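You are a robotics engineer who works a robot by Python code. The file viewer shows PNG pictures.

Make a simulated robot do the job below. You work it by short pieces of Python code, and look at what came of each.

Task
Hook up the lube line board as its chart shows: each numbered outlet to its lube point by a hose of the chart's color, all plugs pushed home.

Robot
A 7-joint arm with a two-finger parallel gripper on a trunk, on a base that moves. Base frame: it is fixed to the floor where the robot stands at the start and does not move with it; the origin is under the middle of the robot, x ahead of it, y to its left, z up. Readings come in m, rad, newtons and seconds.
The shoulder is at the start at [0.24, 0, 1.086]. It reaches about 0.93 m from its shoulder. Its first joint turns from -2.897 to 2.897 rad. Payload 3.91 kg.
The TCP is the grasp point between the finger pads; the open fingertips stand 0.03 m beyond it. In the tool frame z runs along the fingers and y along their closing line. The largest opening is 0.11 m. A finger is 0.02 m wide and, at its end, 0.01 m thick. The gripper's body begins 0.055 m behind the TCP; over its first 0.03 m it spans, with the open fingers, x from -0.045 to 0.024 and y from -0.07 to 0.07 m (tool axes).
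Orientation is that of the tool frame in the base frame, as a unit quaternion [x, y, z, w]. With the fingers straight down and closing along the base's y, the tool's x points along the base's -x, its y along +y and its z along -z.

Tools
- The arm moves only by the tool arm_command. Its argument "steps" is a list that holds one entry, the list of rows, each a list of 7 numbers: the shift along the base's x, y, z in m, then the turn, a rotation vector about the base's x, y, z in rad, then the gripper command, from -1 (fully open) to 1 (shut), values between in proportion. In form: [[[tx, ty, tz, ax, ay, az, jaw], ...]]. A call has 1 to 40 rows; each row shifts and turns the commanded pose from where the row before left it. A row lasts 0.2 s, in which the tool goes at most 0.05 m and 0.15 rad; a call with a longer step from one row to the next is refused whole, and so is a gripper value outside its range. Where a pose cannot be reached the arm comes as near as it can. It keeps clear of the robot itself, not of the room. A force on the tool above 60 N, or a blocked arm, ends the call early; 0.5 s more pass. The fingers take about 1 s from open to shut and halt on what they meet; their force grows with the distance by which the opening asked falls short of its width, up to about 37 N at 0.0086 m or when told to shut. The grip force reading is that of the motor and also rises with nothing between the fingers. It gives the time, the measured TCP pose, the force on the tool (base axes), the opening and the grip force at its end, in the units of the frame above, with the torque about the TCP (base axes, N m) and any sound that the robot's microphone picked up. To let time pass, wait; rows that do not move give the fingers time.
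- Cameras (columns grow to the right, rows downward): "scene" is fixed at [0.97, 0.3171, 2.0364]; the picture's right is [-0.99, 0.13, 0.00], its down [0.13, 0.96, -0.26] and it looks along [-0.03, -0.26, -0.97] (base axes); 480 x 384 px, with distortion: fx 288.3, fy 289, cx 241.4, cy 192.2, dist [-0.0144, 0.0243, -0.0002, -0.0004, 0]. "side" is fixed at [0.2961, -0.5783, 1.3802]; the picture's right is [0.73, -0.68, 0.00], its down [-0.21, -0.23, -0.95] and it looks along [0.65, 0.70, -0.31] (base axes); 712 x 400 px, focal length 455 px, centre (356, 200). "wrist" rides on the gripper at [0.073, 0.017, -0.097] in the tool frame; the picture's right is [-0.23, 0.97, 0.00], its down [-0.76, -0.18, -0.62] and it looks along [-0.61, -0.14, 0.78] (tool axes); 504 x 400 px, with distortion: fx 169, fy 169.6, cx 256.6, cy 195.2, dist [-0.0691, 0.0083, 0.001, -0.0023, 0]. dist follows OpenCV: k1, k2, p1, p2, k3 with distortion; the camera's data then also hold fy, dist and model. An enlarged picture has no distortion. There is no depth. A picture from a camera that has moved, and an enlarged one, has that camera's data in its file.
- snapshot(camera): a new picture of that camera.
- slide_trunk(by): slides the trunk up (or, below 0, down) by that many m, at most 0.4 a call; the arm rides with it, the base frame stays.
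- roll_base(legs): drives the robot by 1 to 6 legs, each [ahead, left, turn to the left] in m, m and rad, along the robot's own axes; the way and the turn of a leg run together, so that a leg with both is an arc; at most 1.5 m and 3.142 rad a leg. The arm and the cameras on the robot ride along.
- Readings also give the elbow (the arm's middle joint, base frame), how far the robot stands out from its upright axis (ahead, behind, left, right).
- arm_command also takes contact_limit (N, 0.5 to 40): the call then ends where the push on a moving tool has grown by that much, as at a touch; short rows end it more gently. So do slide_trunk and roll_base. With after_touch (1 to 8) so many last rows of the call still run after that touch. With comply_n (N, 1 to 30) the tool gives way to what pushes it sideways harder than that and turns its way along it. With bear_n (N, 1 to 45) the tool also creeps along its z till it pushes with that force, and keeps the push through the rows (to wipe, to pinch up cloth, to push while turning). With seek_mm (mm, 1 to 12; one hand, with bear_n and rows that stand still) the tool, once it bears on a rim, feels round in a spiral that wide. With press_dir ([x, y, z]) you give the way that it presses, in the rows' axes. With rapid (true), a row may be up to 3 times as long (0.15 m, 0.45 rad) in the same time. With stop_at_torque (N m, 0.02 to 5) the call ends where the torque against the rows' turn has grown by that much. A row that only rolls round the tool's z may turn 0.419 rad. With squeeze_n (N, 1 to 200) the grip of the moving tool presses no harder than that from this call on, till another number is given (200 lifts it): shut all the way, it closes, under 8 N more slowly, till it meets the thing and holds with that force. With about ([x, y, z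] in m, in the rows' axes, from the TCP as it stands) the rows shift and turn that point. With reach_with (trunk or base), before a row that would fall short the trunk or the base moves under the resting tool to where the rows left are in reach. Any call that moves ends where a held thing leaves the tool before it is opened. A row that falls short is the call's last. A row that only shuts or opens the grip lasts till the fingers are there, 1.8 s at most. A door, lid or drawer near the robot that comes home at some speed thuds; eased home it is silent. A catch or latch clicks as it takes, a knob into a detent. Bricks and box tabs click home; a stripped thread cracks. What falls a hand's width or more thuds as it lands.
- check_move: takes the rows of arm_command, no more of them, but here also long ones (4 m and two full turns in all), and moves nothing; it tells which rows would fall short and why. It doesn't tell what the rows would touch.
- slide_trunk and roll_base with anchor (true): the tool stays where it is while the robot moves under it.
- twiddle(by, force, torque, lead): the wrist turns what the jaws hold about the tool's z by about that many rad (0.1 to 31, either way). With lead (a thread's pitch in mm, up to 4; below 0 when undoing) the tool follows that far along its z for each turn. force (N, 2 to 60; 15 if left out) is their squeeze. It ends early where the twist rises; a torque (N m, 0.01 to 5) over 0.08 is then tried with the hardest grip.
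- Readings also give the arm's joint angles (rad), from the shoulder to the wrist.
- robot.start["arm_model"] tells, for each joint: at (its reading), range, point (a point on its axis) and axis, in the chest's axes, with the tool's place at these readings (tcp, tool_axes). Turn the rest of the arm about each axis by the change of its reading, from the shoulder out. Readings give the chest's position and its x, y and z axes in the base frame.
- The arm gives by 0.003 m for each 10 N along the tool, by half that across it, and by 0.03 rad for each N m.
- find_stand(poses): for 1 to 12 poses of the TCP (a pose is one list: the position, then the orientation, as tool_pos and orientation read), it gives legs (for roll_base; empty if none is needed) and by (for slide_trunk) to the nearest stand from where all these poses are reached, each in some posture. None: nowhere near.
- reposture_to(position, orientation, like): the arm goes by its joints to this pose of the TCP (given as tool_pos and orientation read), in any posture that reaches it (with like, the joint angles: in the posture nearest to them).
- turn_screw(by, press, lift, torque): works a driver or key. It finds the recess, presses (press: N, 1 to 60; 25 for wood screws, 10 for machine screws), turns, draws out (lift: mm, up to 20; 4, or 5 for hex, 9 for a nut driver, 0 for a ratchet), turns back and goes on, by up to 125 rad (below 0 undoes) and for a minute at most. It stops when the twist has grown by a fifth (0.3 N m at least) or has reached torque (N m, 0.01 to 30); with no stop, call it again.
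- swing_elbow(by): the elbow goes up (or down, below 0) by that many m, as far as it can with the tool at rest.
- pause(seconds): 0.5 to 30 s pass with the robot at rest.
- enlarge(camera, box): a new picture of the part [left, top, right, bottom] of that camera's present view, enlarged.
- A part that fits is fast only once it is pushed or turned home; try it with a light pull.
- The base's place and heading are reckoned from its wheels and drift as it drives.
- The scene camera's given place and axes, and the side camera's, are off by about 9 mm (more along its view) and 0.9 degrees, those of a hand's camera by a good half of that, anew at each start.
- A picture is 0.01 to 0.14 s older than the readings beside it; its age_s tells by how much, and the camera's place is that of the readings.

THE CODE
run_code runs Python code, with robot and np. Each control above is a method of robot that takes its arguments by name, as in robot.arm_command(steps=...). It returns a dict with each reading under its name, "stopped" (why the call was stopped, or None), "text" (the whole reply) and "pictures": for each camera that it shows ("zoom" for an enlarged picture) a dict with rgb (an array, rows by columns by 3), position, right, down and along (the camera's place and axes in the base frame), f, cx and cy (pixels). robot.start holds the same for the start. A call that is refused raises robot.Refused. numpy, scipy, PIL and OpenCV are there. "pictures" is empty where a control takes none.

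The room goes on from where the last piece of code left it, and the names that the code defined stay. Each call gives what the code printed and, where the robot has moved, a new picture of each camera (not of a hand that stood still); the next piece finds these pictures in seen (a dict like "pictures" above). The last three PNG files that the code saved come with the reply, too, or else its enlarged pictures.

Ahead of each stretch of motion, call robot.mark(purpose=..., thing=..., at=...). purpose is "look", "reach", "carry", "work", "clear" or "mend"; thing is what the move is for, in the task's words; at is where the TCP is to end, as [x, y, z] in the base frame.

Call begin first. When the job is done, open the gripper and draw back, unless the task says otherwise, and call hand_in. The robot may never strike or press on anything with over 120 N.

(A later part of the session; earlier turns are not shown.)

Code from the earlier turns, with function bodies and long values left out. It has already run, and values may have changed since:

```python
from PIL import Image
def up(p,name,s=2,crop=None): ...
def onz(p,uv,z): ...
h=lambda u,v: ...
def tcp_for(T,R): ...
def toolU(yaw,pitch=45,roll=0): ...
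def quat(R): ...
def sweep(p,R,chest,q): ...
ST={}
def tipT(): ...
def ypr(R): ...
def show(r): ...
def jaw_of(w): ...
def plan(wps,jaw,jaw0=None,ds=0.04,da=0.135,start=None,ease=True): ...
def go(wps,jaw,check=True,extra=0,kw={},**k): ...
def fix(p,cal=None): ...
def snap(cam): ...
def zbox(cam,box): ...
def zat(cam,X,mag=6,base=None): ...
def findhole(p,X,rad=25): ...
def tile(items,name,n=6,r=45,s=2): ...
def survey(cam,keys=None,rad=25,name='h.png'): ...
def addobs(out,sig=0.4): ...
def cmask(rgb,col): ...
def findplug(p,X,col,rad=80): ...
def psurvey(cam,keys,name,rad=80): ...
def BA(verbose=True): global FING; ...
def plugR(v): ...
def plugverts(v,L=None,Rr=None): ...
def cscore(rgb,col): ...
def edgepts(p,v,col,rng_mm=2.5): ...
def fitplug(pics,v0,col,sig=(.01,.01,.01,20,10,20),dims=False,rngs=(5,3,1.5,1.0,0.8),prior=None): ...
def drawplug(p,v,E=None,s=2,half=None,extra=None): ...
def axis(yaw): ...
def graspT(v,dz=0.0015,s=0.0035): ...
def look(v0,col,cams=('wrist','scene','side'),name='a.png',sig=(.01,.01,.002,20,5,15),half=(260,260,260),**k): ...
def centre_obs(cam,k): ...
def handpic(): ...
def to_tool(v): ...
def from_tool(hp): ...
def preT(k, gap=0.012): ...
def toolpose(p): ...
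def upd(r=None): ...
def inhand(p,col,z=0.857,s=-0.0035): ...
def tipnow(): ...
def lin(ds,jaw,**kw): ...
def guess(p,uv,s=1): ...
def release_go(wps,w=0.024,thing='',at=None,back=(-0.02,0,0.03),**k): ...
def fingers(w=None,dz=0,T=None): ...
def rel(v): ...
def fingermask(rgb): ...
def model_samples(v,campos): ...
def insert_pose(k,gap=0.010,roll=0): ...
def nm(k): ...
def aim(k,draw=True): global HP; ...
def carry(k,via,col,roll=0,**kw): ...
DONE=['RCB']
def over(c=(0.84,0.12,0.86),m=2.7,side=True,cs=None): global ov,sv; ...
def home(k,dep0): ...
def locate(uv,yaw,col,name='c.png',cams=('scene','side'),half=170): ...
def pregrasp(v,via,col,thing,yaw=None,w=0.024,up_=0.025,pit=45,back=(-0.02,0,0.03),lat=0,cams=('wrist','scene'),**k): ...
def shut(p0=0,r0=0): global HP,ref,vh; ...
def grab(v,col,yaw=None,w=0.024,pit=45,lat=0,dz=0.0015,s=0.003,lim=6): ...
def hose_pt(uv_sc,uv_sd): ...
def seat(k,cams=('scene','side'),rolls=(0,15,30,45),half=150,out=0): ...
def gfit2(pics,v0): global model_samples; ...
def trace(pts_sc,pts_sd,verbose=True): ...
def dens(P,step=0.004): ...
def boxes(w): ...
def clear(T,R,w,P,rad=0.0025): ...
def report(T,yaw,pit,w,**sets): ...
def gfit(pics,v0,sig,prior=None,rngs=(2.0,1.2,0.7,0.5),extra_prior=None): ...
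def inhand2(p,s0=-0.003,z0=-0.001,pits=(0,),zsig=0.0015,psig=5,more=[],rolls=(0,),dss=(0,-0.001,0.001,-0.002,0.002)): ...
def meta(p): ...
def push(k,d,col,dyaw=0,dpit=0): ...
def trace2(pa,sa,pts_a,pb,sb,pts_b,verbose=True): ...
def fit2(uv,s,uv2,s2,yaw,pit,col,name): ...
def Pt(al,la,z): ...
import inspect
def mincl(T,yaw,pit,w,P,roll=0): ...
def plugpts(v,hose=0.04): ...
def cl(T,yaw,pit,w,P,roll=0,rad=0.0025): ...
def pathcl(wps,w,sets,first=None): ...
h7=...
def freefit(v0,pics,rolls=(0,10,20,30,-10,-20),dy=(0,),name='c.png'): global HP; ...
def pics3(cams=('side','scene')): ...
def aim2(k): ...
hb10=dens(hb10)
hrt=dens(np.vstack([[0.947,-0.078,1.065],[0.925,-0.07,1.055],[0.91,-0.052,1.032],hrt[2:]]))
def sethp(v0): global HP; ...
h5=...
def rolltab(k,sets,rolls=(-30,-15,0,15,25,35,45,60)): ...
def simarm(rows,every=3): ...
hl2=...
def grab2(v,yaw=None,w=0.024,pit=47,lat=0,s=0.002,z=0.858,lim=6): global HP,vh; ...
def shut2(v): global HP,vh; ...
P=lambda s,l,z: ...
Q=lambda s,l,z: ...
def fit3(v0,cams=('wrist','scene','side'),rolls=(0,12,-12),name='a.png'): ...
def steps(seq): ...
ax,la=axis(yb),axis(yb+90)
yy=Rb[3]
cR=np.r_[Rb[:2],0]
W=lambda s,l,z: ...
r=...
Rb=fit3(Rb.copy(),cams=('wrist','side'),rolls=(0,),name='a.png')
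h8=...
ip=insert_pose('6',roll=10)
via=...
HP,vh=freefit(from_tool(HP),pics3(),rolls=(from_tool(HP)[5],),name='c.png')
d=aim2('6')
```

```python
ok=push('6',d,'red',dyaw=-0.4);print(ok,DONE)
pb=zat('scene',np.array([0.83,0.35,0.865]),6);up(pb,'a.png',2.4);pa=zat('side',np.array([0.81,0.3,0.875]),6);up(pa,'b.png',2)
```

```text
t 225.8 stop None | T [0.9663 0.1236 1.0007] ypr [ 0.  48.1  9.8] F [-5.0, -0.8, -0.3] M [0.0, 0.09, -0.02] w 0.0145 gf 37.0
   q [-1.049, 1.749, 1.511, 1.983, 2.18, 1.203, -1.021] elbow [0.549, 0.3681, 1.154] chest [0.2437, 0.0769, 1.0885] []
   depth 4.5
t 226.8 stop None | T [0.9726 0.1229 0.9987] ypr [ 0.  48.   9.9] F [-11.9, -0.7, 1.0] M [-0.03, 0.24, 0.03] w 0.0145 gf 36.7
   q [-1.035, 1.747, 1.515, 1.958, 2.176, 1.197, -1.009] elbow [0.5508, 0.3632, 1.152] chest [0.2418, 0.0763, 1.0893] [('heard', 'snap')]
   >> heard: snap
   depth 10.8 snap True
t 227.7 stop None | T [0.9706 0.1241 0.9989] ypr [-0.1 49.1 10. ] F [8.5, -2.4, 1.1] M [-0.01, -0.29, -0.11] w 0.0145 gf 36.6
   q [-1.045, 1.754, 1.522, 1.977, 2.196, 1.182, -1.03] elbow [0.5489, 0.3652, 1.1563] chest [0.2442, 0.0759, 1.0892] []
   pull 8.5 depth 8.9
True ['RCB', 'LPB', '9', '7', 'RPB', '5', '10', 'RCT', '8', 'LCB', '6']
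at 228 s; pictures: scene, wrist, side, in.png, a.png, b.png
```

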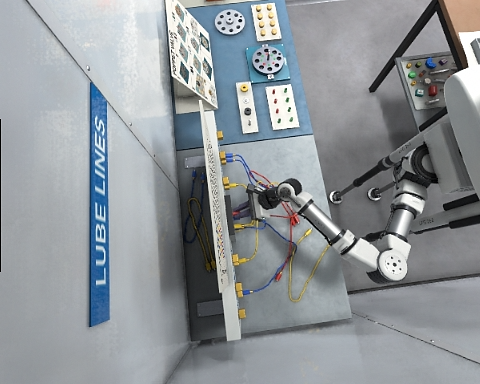

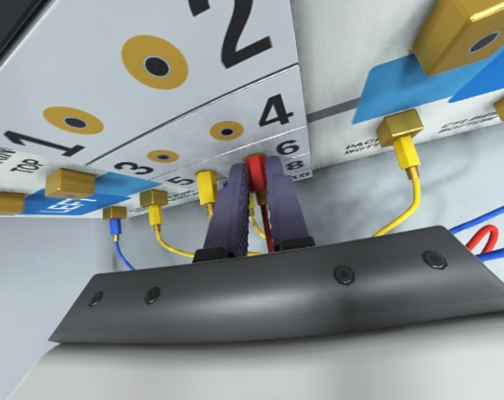

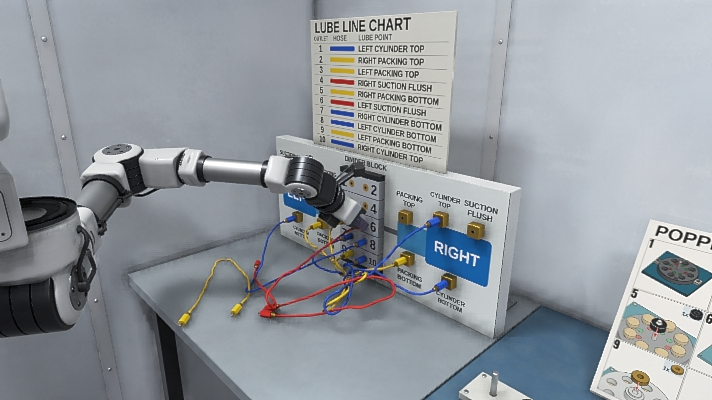

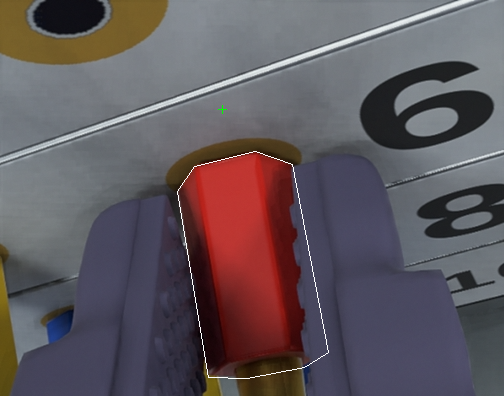

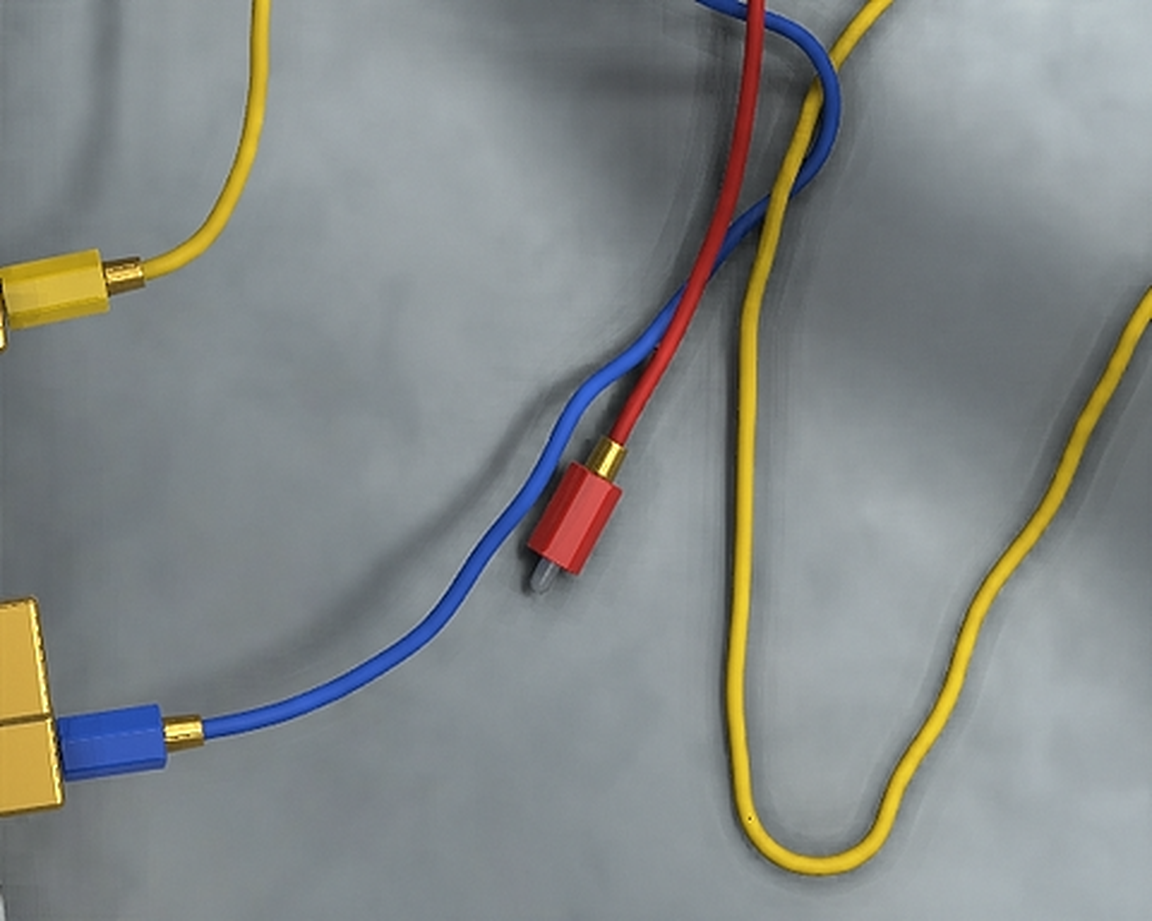

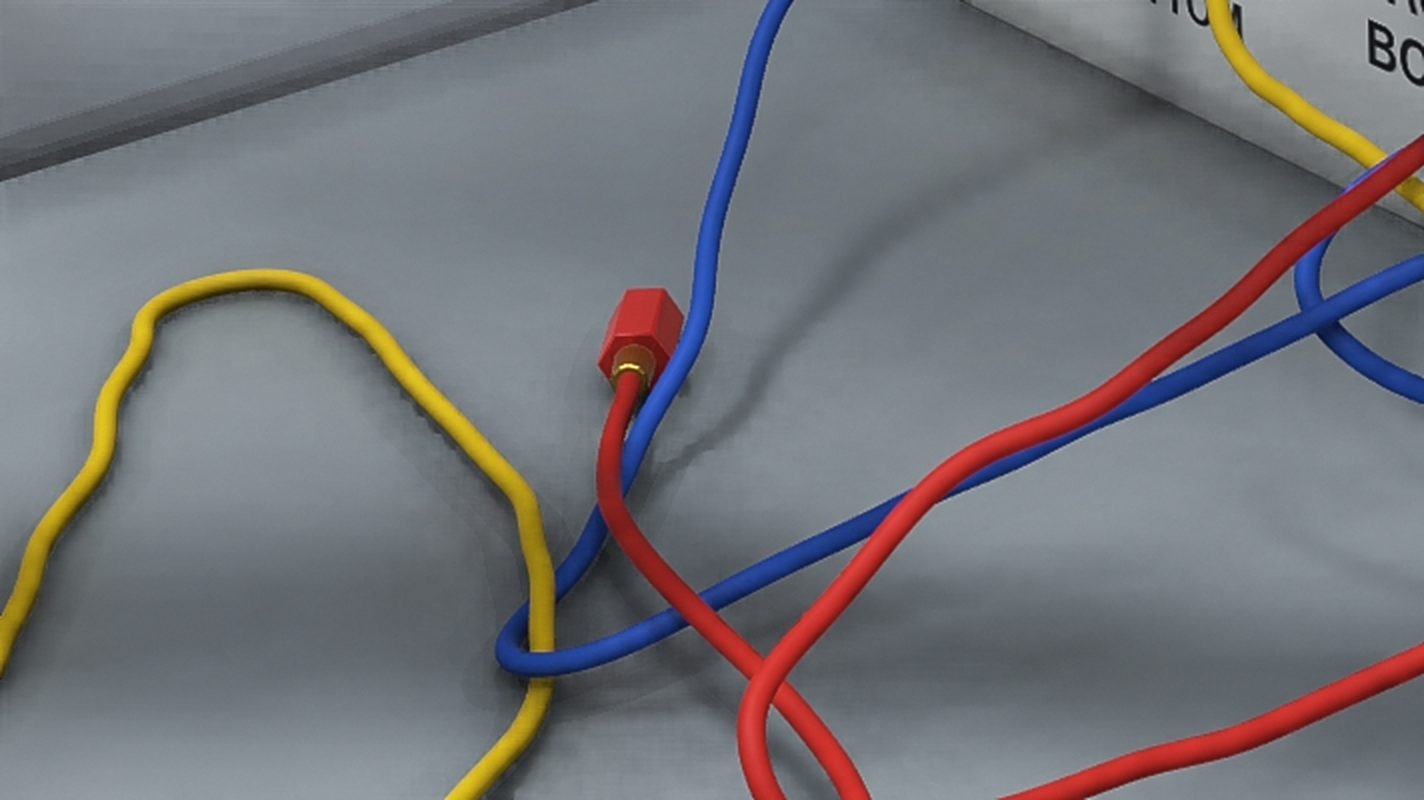

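```python
src=inspect.getsource(home).replace("back=0.0062+","back=0.0052+");exec(src);home_src=src
g=onz(fix(pb),(575/2.4,518/2.4),0.858)
Ra=fit3(np.r_[g[:2],0.858,54,-5,0],cams=('scene','side'),name='a.png')
bl=trace2(pb,2.4,[(620,367),(580,400),(555,445),(530,495),(490,545),(455,595),(420,637),(370,672)],pa,2,[(610,520),(628,470),(650,420),(680,370),(698,320),(706,260),(720,190),(738,130),(752,60),(780,5)],False)
yy=Ra[3];cR=np.r_[Ra[:2],0]
print(((bl-cR)@np.c_[axis(yy),axis(yy+90),[0,0,1]]*1000).round(0).tolist());BL=dens(bl)
for s,l,z_,w in[(0.027,0.012,0.9,0.015),(0.027,0.007,0.885,0.015),(0.027,0.0045,0.87,0.015),(0.027,0.004,0.859,0.015),(0.024,0,0.858,0.022),(0.003,-0.001,0.858,0.022)]:
    print(s,l,z_,w,[(round(1000*float(c[0]),1),c[1]) for c in(cl(W(s,l,z_),yy,42,w,BL),cl(W(s,l,z_),yy,42,w,plugpts(Ra),rad=0))])
```

```text
fit [ 0.8315  0.365   0.8574 53.1974 -3.0835 -0.9944] rel [-139.5  240.7 -141.5] 0.38 190
[[-41.0, -8.0, 862.0], [-27.0, -15.0, 872.0], [-13.0, -15.0, 876.0], [2.0, -15.0, 877.0], [19.0, -21.0, 895.0], [35.0, -24.0, 907.0], [48.0, -27.0, 910.0], [62.0, -31.0, 908.0]]
0.027 0.012 0.9 0.015 [(12.2, 'tipR'), (30.3, 'tipR')]
0.027 0.007 0.885 0.015 [(5.2, 'tipR'), (15.9, 'tipR')]
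0.027 0.0045 0.87 0.015 [(-0.4, 'finR'), (4.4, 'tipR')]
0.027 0.004 0.859 0.015 [(-4.6, 'finR'), (-0.4, 'tipR')]
0.024 0 0.858 0.022 [(-7.2, 'finR'), (3.0, 'tipR')]
0.003 -0.001 0.858 0.022 [(-5.9, 'tipR'), (2.0, 'tipL')]
at 228 s; pictures: a.png
```

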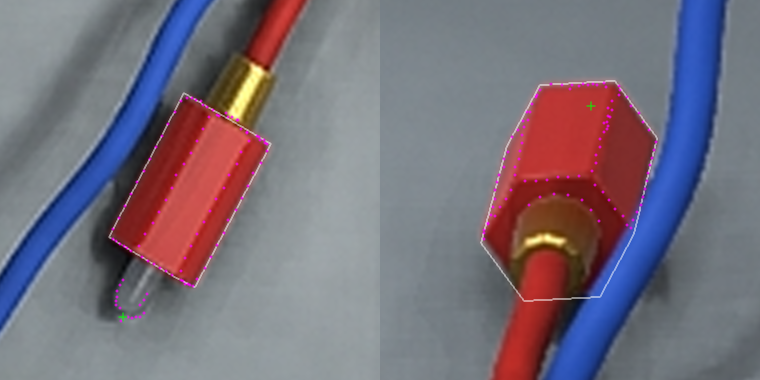

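```python
back=-ST['R'][:,2]*0.035
wps=[([0.90,0.17,1.06],12,47,5),([0.86,0.30,1.01],36,45,0),(W(0.024,0.016,0.93),yy,42),(W(0.033,0.011,0.89),yy,42),(W(0.034,0.009,0.868),yy,42)]
pathcl(wps,0.018,dict(BL=BL,h5=h5),first=back)
robot.mark(purpose='clear',thing='plug that is home',at=list(ST['p']+back))
r=upd(robot.arm_command(steps=[[[0,0,0,0,0,0,jaw_of(0.023)]]]));y0=ypr(ST['R'])
robot.mark(purpose='reach',thing='second red plug of hose 6',at=list(tcp_for(W(0.003,0,0.858),toolU(yy,45))))
rows=plan([(tipT()+back,*y0)]+wps,jaw_of(0.023))
for row in rows[4:]: row[6]=float(jaw_of(0.016))
assert 'every row' in robot.check_move(steps=[rows])['text']
r=upd(robot.arm_command(steps=[rows]));show(r)
Ra=fit3(Ra.copy(),cams=('wrist','side'),rolls=(0,),name='a.png');yy=Ra[3];cR=np.r_[Ra[:2],0];print(((tipT()-cR)@np.c_[axis(yy),axis(yy+90),[0,0,1]]*1000).round(1))
up(zbox('wrist',[186,125,326,237]),'c.png',1.6);vv,im=seat('6');Image.fromarray(im).save('b.png')
```

```text
BL 0.6 finR [ 0.845  0.398  0.868 53.197 42.     0.   ]
h5 22.8 tipL [ 0.971  0.124  0.999 -0.091 49.063  9.963]
t 232.0 stop None | T [0.8433 0.399  0.8663] ypr [53.5 41.3  0.6] F [-0.3, 0.1, 0.3] M [0.02, -0.02, 0.01] w 0.0163 gf 0.0
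   q [-1.424, 1.585, 1.703, 1.974, 2.339, 1.424, -1.581] elbow [0.4291, 0.4262, 1.0891] chest [0.2433, 0.0762, 1.0904] []
fit [ 0.8319  0.3661  0.8568 53.7266 -2.9768 -0.1553] rel [-33.2 -10.4  -9.5] 0.38 117
[ 33.2  10.3 866.3]
6 front-hole mm [-0.8  0.1  0.4] ypr [-0.   3.5 13. ] med 0.35 166
at 232 s; pictures: scene, wrist, side, a.png, c.png, b.png
```

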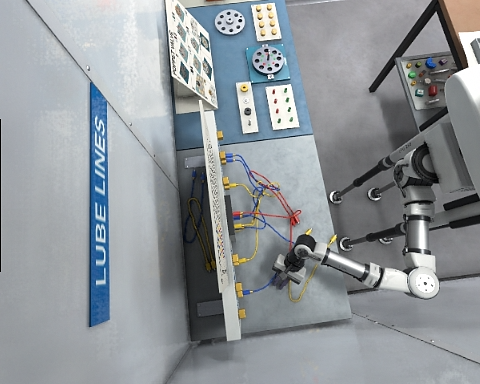

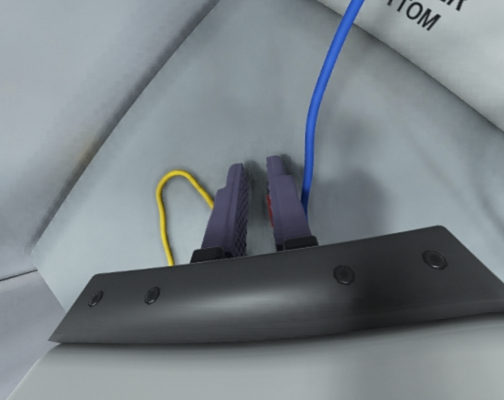

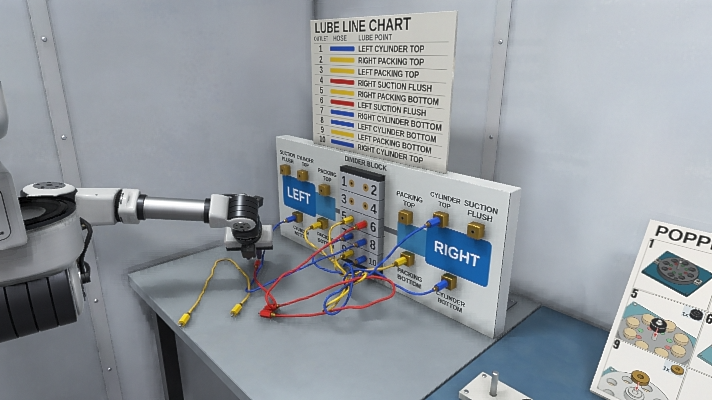

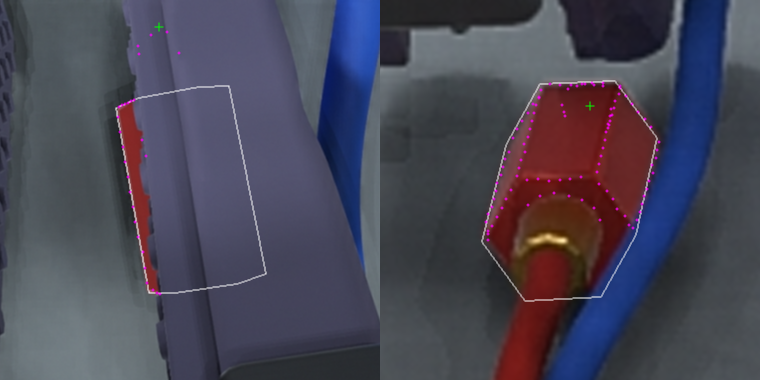

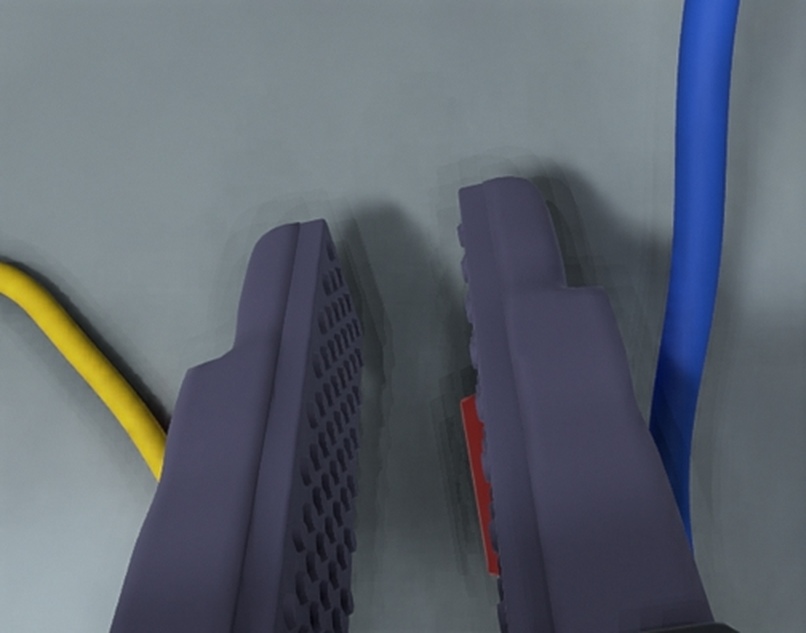

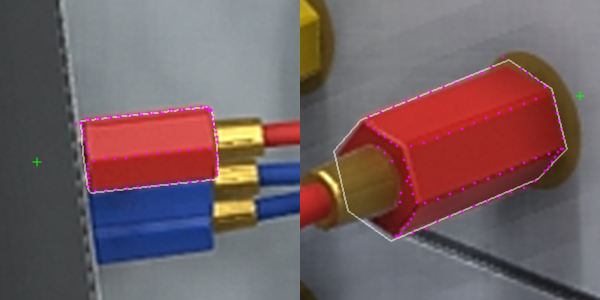

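```python
seq=[(W(0.033,0.006,0.861),0.016),(W(0.031,0.002,0.8578),0.018),(W(0.026,0.0,0.8578),0.0225),(W(0.018,-0.0003,0.8578),0.0225),(W(0.01,-0.0003,0.8578),0.0225),(W(0.002,-0.0003,0.8578),0.0225)]
r=upd(robot.arm_command(steps=[steps(seq)],contact_limit=4));show(r);print(((tipT()-cR)@np.c_[axis(yy),axis(yy+90),[0,0,1]]*1000).round(1))
Ra=fit3(Ra.copy(),cams=('wrist','side'),rolls=(0,),name='a.png');up(zat('side',Ra[:3]),'b.png',1.6)
if not r['stopped'] and abs(rel(Ra)[0]+0.003)<0.005 and tipT()[2]<0.8598: print(shut2(Ra))
```

```text
t 234.0 stop None | T [0.8333 0.3673 0.8614] ypr [53.6 41.4  0.5] F [0.4, 0.0, -0.5] M [0.02, 0.02, 0.02] w 0.0224 gf 0.1
   q [-1.407, 1.573, 1.714, 2.046, 2.36, 1.482, -1.649] elbow [0.435, 0.4288, 1.087] chest [0.2432, 0.0762, 1.0904] []
[  1.8  -0.4 861.4]
fit [ 0.8315  0.3641  0.8574 56.2524  0.4875 -3.4066] rel [-3.6 -0.5 -4. ] 0.68 116
at 234 s; pictures: scene, wrist, side, a.png, b.png
```

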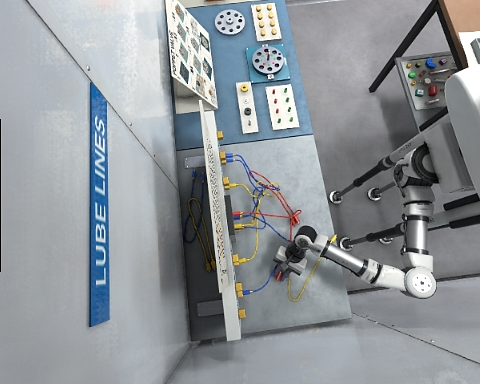

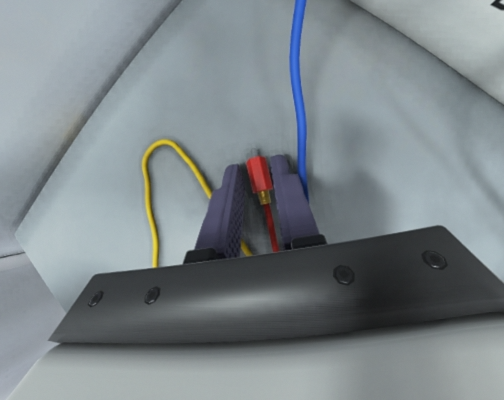

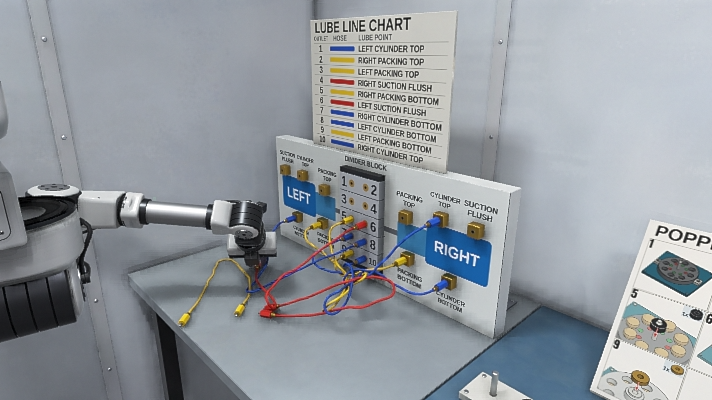

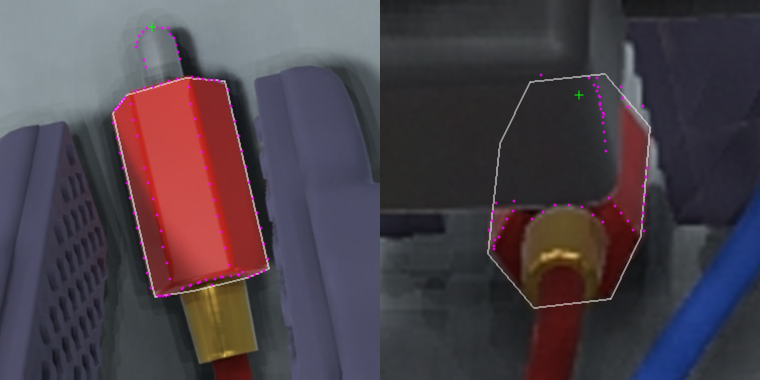

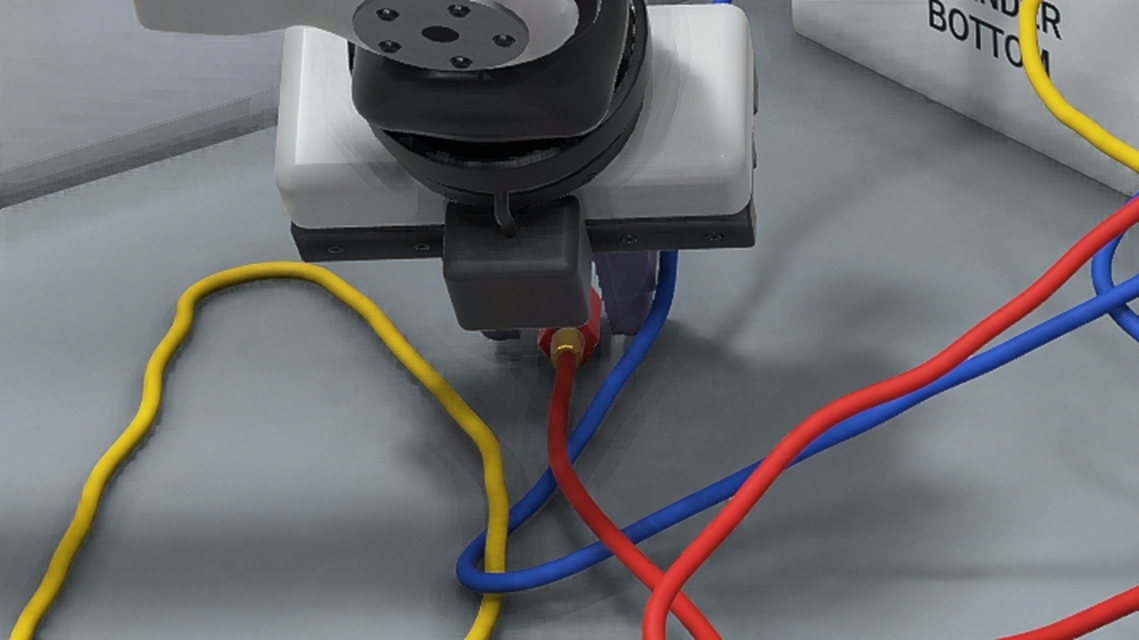

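```python
r=upd(robot.arm_command(steps=[steps([(tipT()+[0,0,-0.0035]-axis(yy)*0.0015,0.0225)])],contact_limit=4));show(r)
print(shut2(Ra))
p=zat('scene',np.array([0.75,0.55,0.86]),3);up(p,'a.png',2.2)
```

```text
t 234.5 stop None | T [0.8332 0.3662 0.8577] ypr [53.5 41.4  0.6] F [-0.4, 0.2, 0.2] M [0.03, -0.01, 0.01] w 0.0224 gf 0.0
   q [-1.407, 1.569, 1.721, 2.051, 2.367, 1.484, -1.656] elbow [0.436, 0.427, 1.084] chest [0.2433, 0.0762, 1.0903] []
t 235.3 stop None | T [0.833  0.3662 0.8572] ypr [53.5 41.4  0.6] F [-0.2, 1.3, -0.3] M [-0.05, 0.01, 0.02] w 0.0147 gf 36.5
   q [-1.407, 1.569, 1.723, 2.051, 2.367, 1.484, -1.656] elbow [0.436, 0.427, 1.084] chest [0.2433, 0.0762, 1.0903] []
fit [ 0.832   0.3645  0.8597 52.7153 -3.1156 -4.3829] rel [-2.  -0.2  2.5] med 0.61 162
True
at 235 s; pictures: scene, wrist, side, c.png, a.png
```

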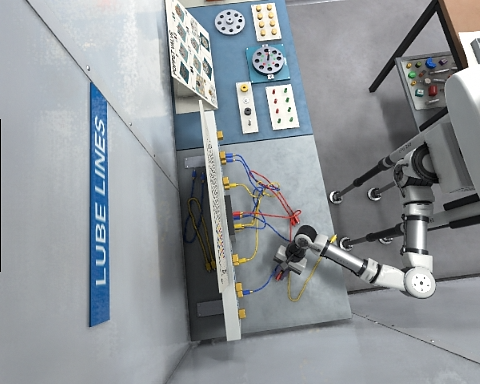

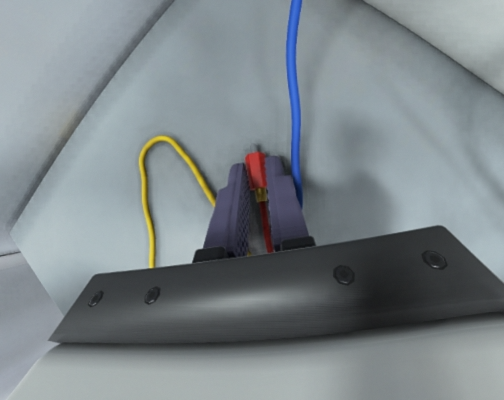

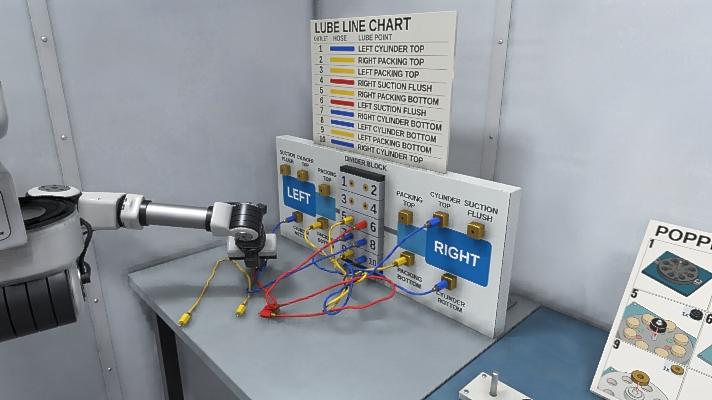

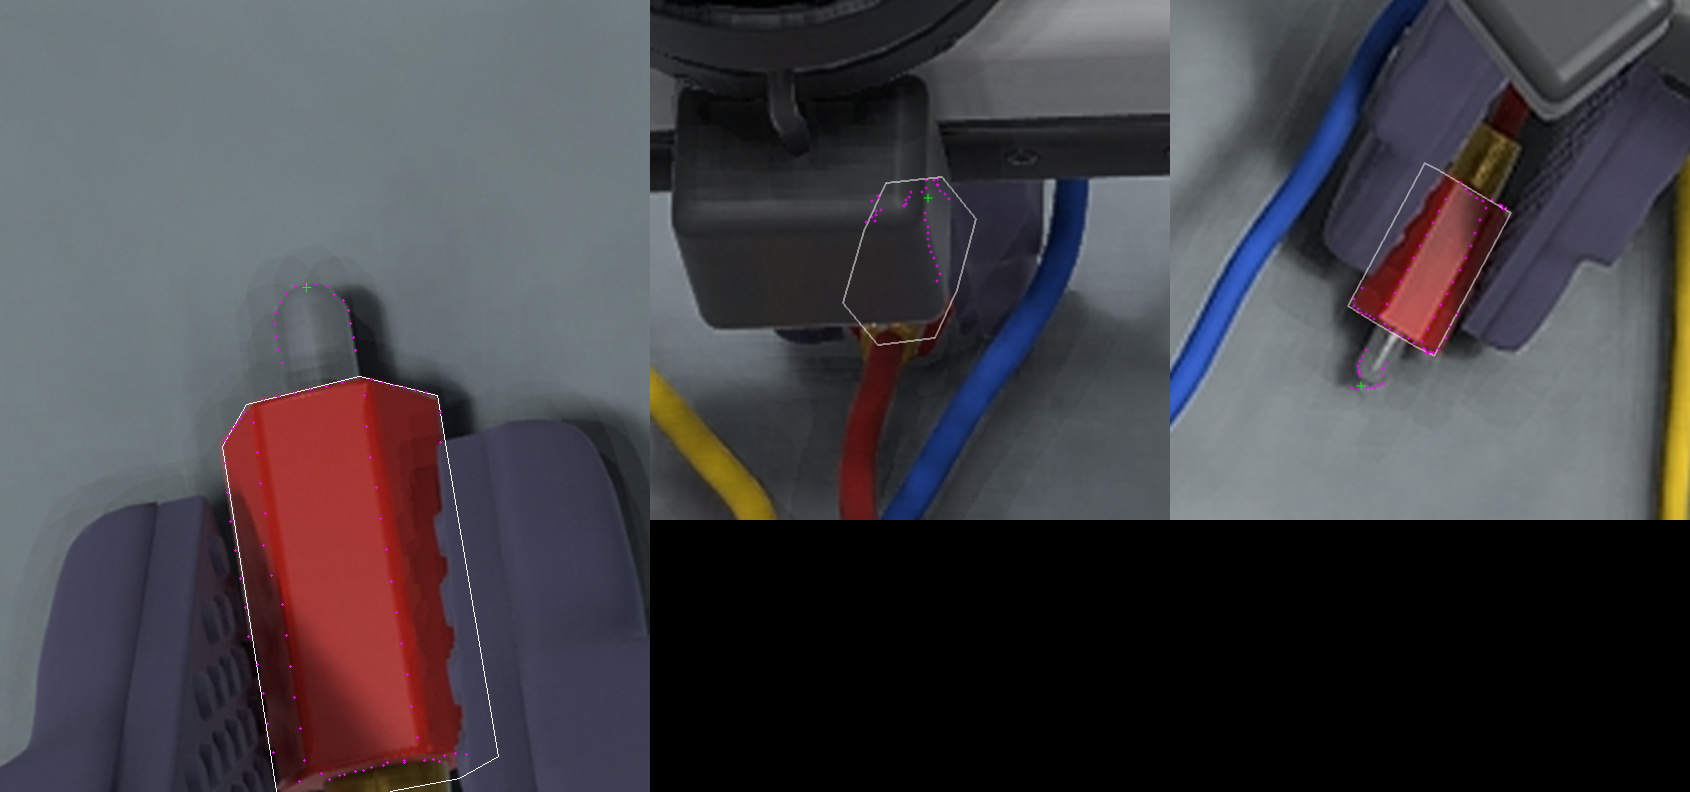

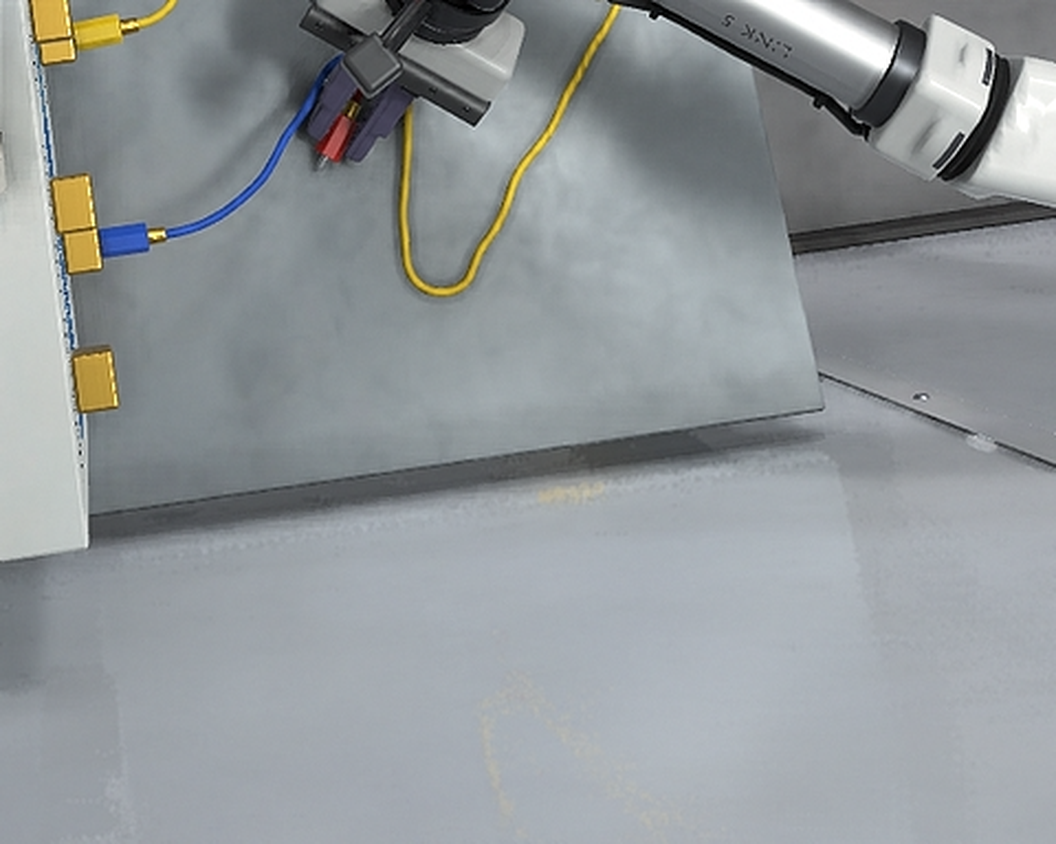

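```python
v0=vh.copy();v0[2]=0.8577;sethp(v0)
ip=insert_pose('LS',roll=10)
via=[([0.828,0.368,0.892],50,42,0),([0.85,0.385,0.96],32,43,3),([0.895,0.425,1.04],10,44,8),([0.932,0.449,1.064],ip[1],ip[2],10)]
rows=plan(via+[ip],1.0,ds=0.03,da=0.11);simarm(rows,4)
d=carry('LS',via,'red',roll=10)
HP,vh=freefit(from_tool(HP),pics3(),rolls=(from_tool(HP)[5],),name='c.png');d=aim2('LS')
over((0.8,0.26,0.9),2.7)
```

```text
0 tcp [0.817 0.351 0.899] elbow [0.425 0.429 1.093] wrist [0.733 0.244 1.052] q [-1.44  1.59  1.69  2.08  2.34  1.47 -1.62] 
4 tcp [0.841 0.382 1.003] elbow [0.379 0.431 1.148] wrist [0.72  0.31  1.151] q [-1.57  1.73  1.51  2.    2.06  1.17 -1.01] 
8 tcp [0.909 0.444 1.085] elbow [0.411 0.424 1.16 ] wrist [0.766 0.416 1.229] q [-1.47  1.75  1.4   1.57  1.66  1.   -0.13] 
9 tcp [0.925 0.447 1.086] elbow [0.427 0.421 1.159] wrist [0.782 0.418 1.23 ] q [-1.43  1.75  1.4   1.51  1.65  1.   -0.11] 
t 237.8 stop None | T [0.9471 0.4521 1.0644] ypr [ 1.4 44.7  9.6] F [-0.5, -0.8, -0.8] M [0.0, 0.0, 0.02] w 0.0147 gf 37.0
   q [-1.422, 1.74, 1.386, 1.496, 1.656, 1.011, -0.101] elbow [0.428, 0.4234, 1.1552] chest [0.2439, 0.0761, 1.0879] []
hole-tip mm [10.1 -0.3  0.2] by map [ 9.  -0.7  0.2] plug ypr [0.6 0.  4.7]
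fit [0.9447 0.4517 1.066  1.2251 0.8606 6.3085] rel [-2.4 -0.3  1.6] med 0.67 133
hole-tip: wrist [10.3 -0.8 -0.9] map [ 9.4 -0.9 -1.4]
at 239 s; pictures: scene, wrist, side, c.png, a.png, b.png
```

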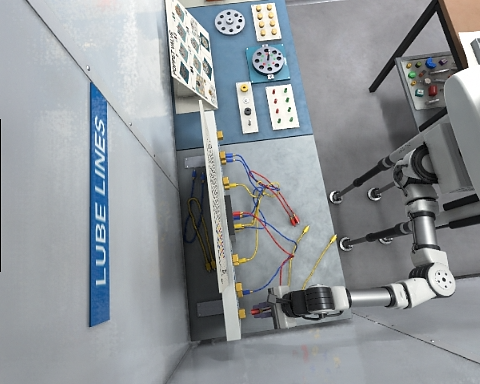

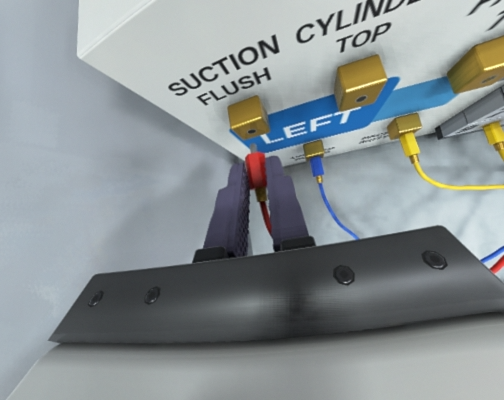

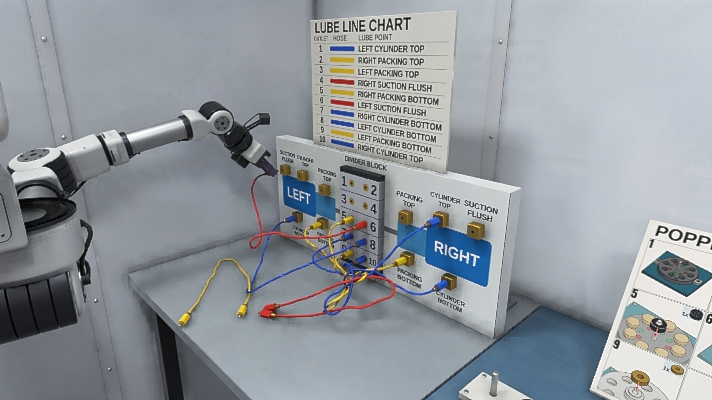

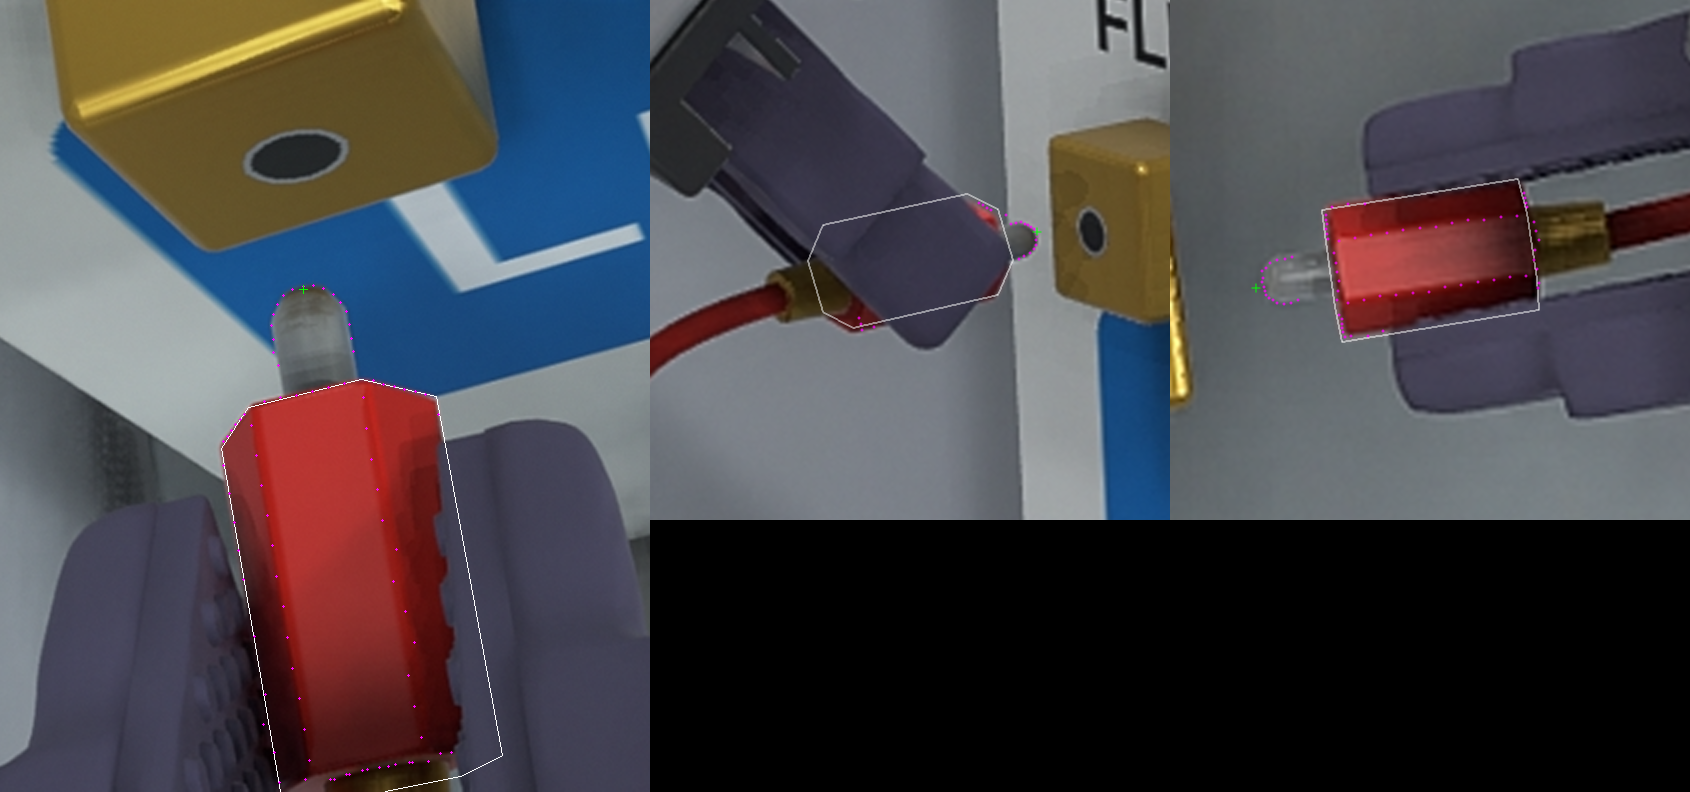

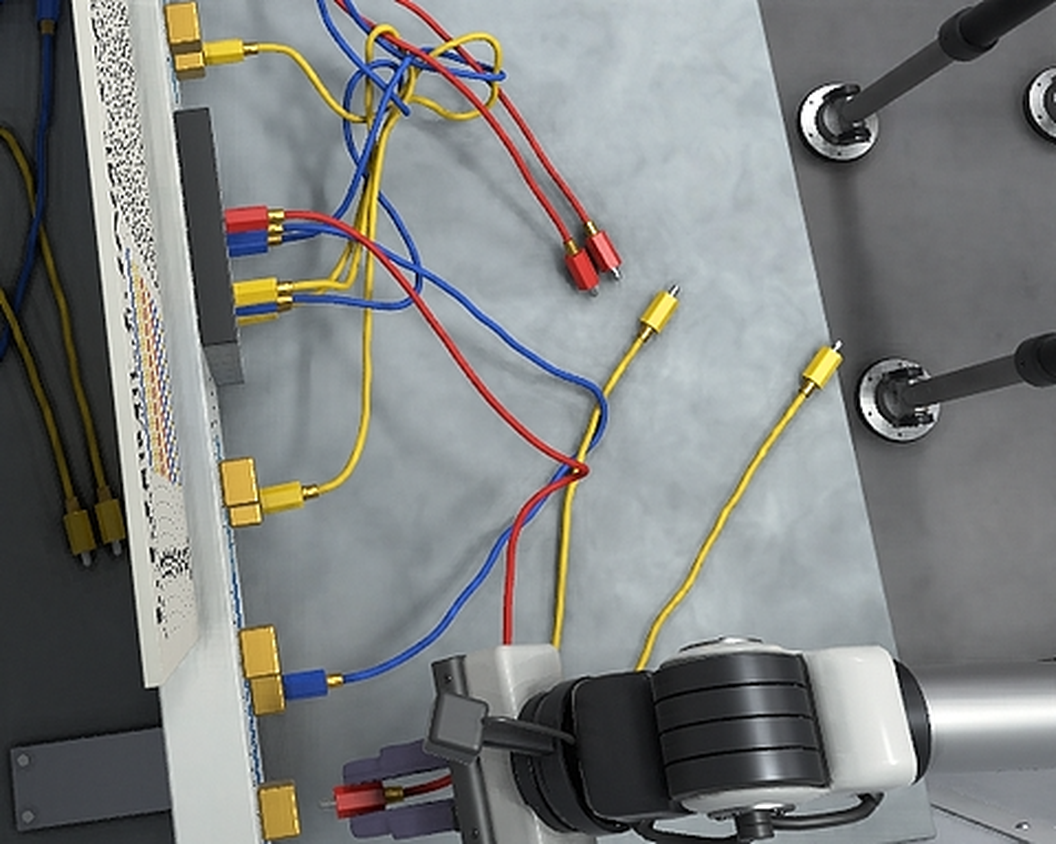

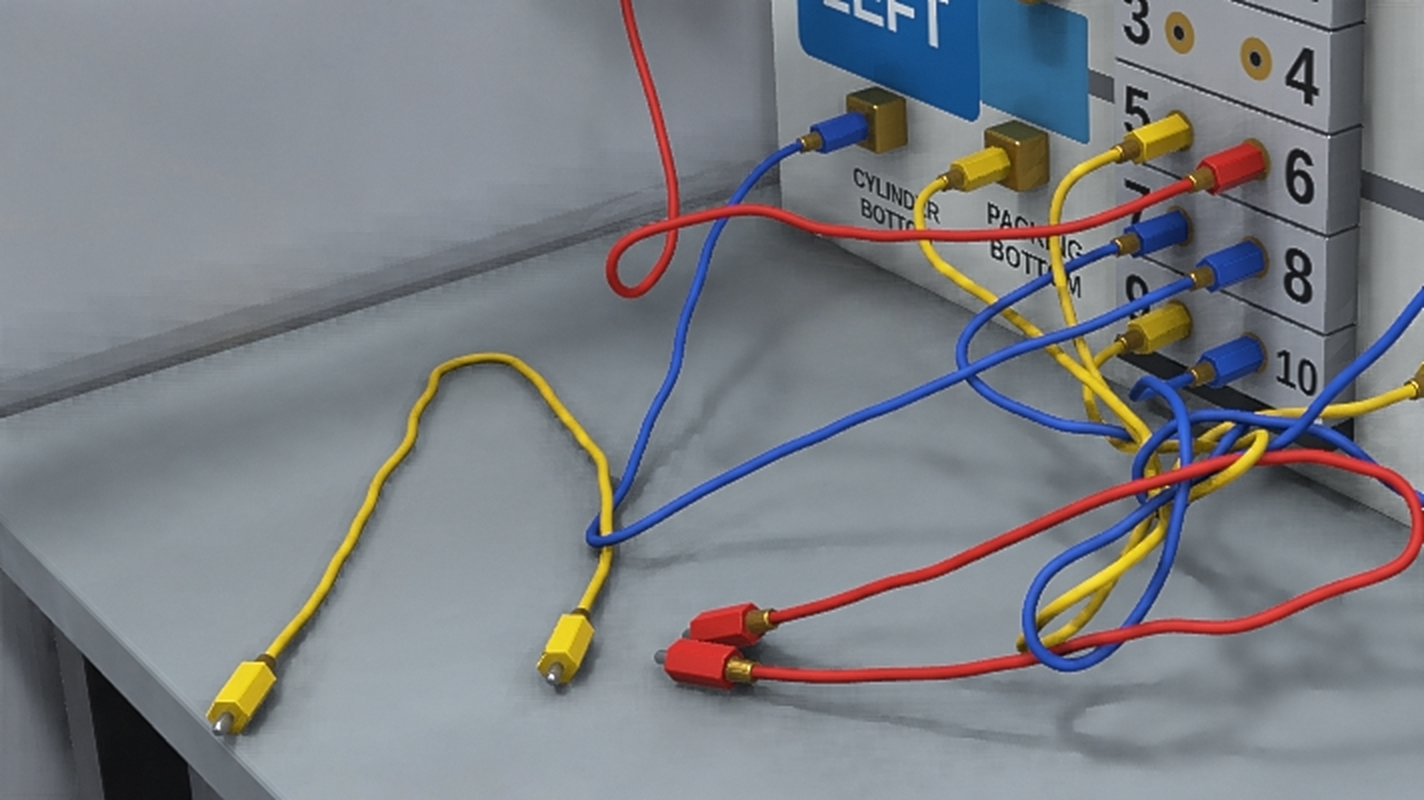

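```python
ok=push('LS',d+[0,0,0.0006],'red',dyaw=-0.5);print(ok,DONE)
over((0.72,0.2,0.86),4)
```

```text
t 240.0 stop None | T [0.9594 0.4518 1.0628] ypr [ 0.9 44.5  9.5] F [-4.7, -0.9, 1.1] M [-0.06, 0.01, -0.01] w 0.0147 gf 37.0
   q [-1.386, 1.738, 1.391, 1.449, 1.653, 1.009, -0.08] elbow [0.4418, 0.4178, 1.1515] chest [0.2436, 0.076, 1.0879] []
   depth 2.1
t 241.1 stop None | T [0.9666 0.4526 1.0641] ypr [ 1.  43.8  9.5] F [-16.9, -1.4, 0.1] M [-0.04, 0.38, 0.07] w 0.0147 gf 37.4
   q [-1.354, 1.742, 1.396, 1.41, 1.648, 1.021, -0.072] elbow [0.4512, 0.4149, 1.154] chest [0.2409, 0.0761, 1.0882] [('heard', 'snap')]
   >> heard: snap
   depth 9.2 snap True
t 241.9 stop None | T [0.9661 0.4504 1.0641] ypr [ 1.3 45.1  9.8] F [3.4, 4.0, 2.9] M [0.1, -0.13, 0.15] w 0.0147 gf 37.0
   q [-1.372, 1.738, 1.396, 1.436, 1.665, 0.998, -0.091] elbow [0.4499, 0.4168, 1.1561] chest [0.2436, 0.0773, 1.0881] []
   pull 3.4 depth 8.7
True ['RCB', 'LPB', '9', '7', 'RPB', '5', '10', 'RCT', '8', 'LCB', '6', 'LS']
at 242 s; pictures: scene, wrist, side, in.png, a.png, b.png
```

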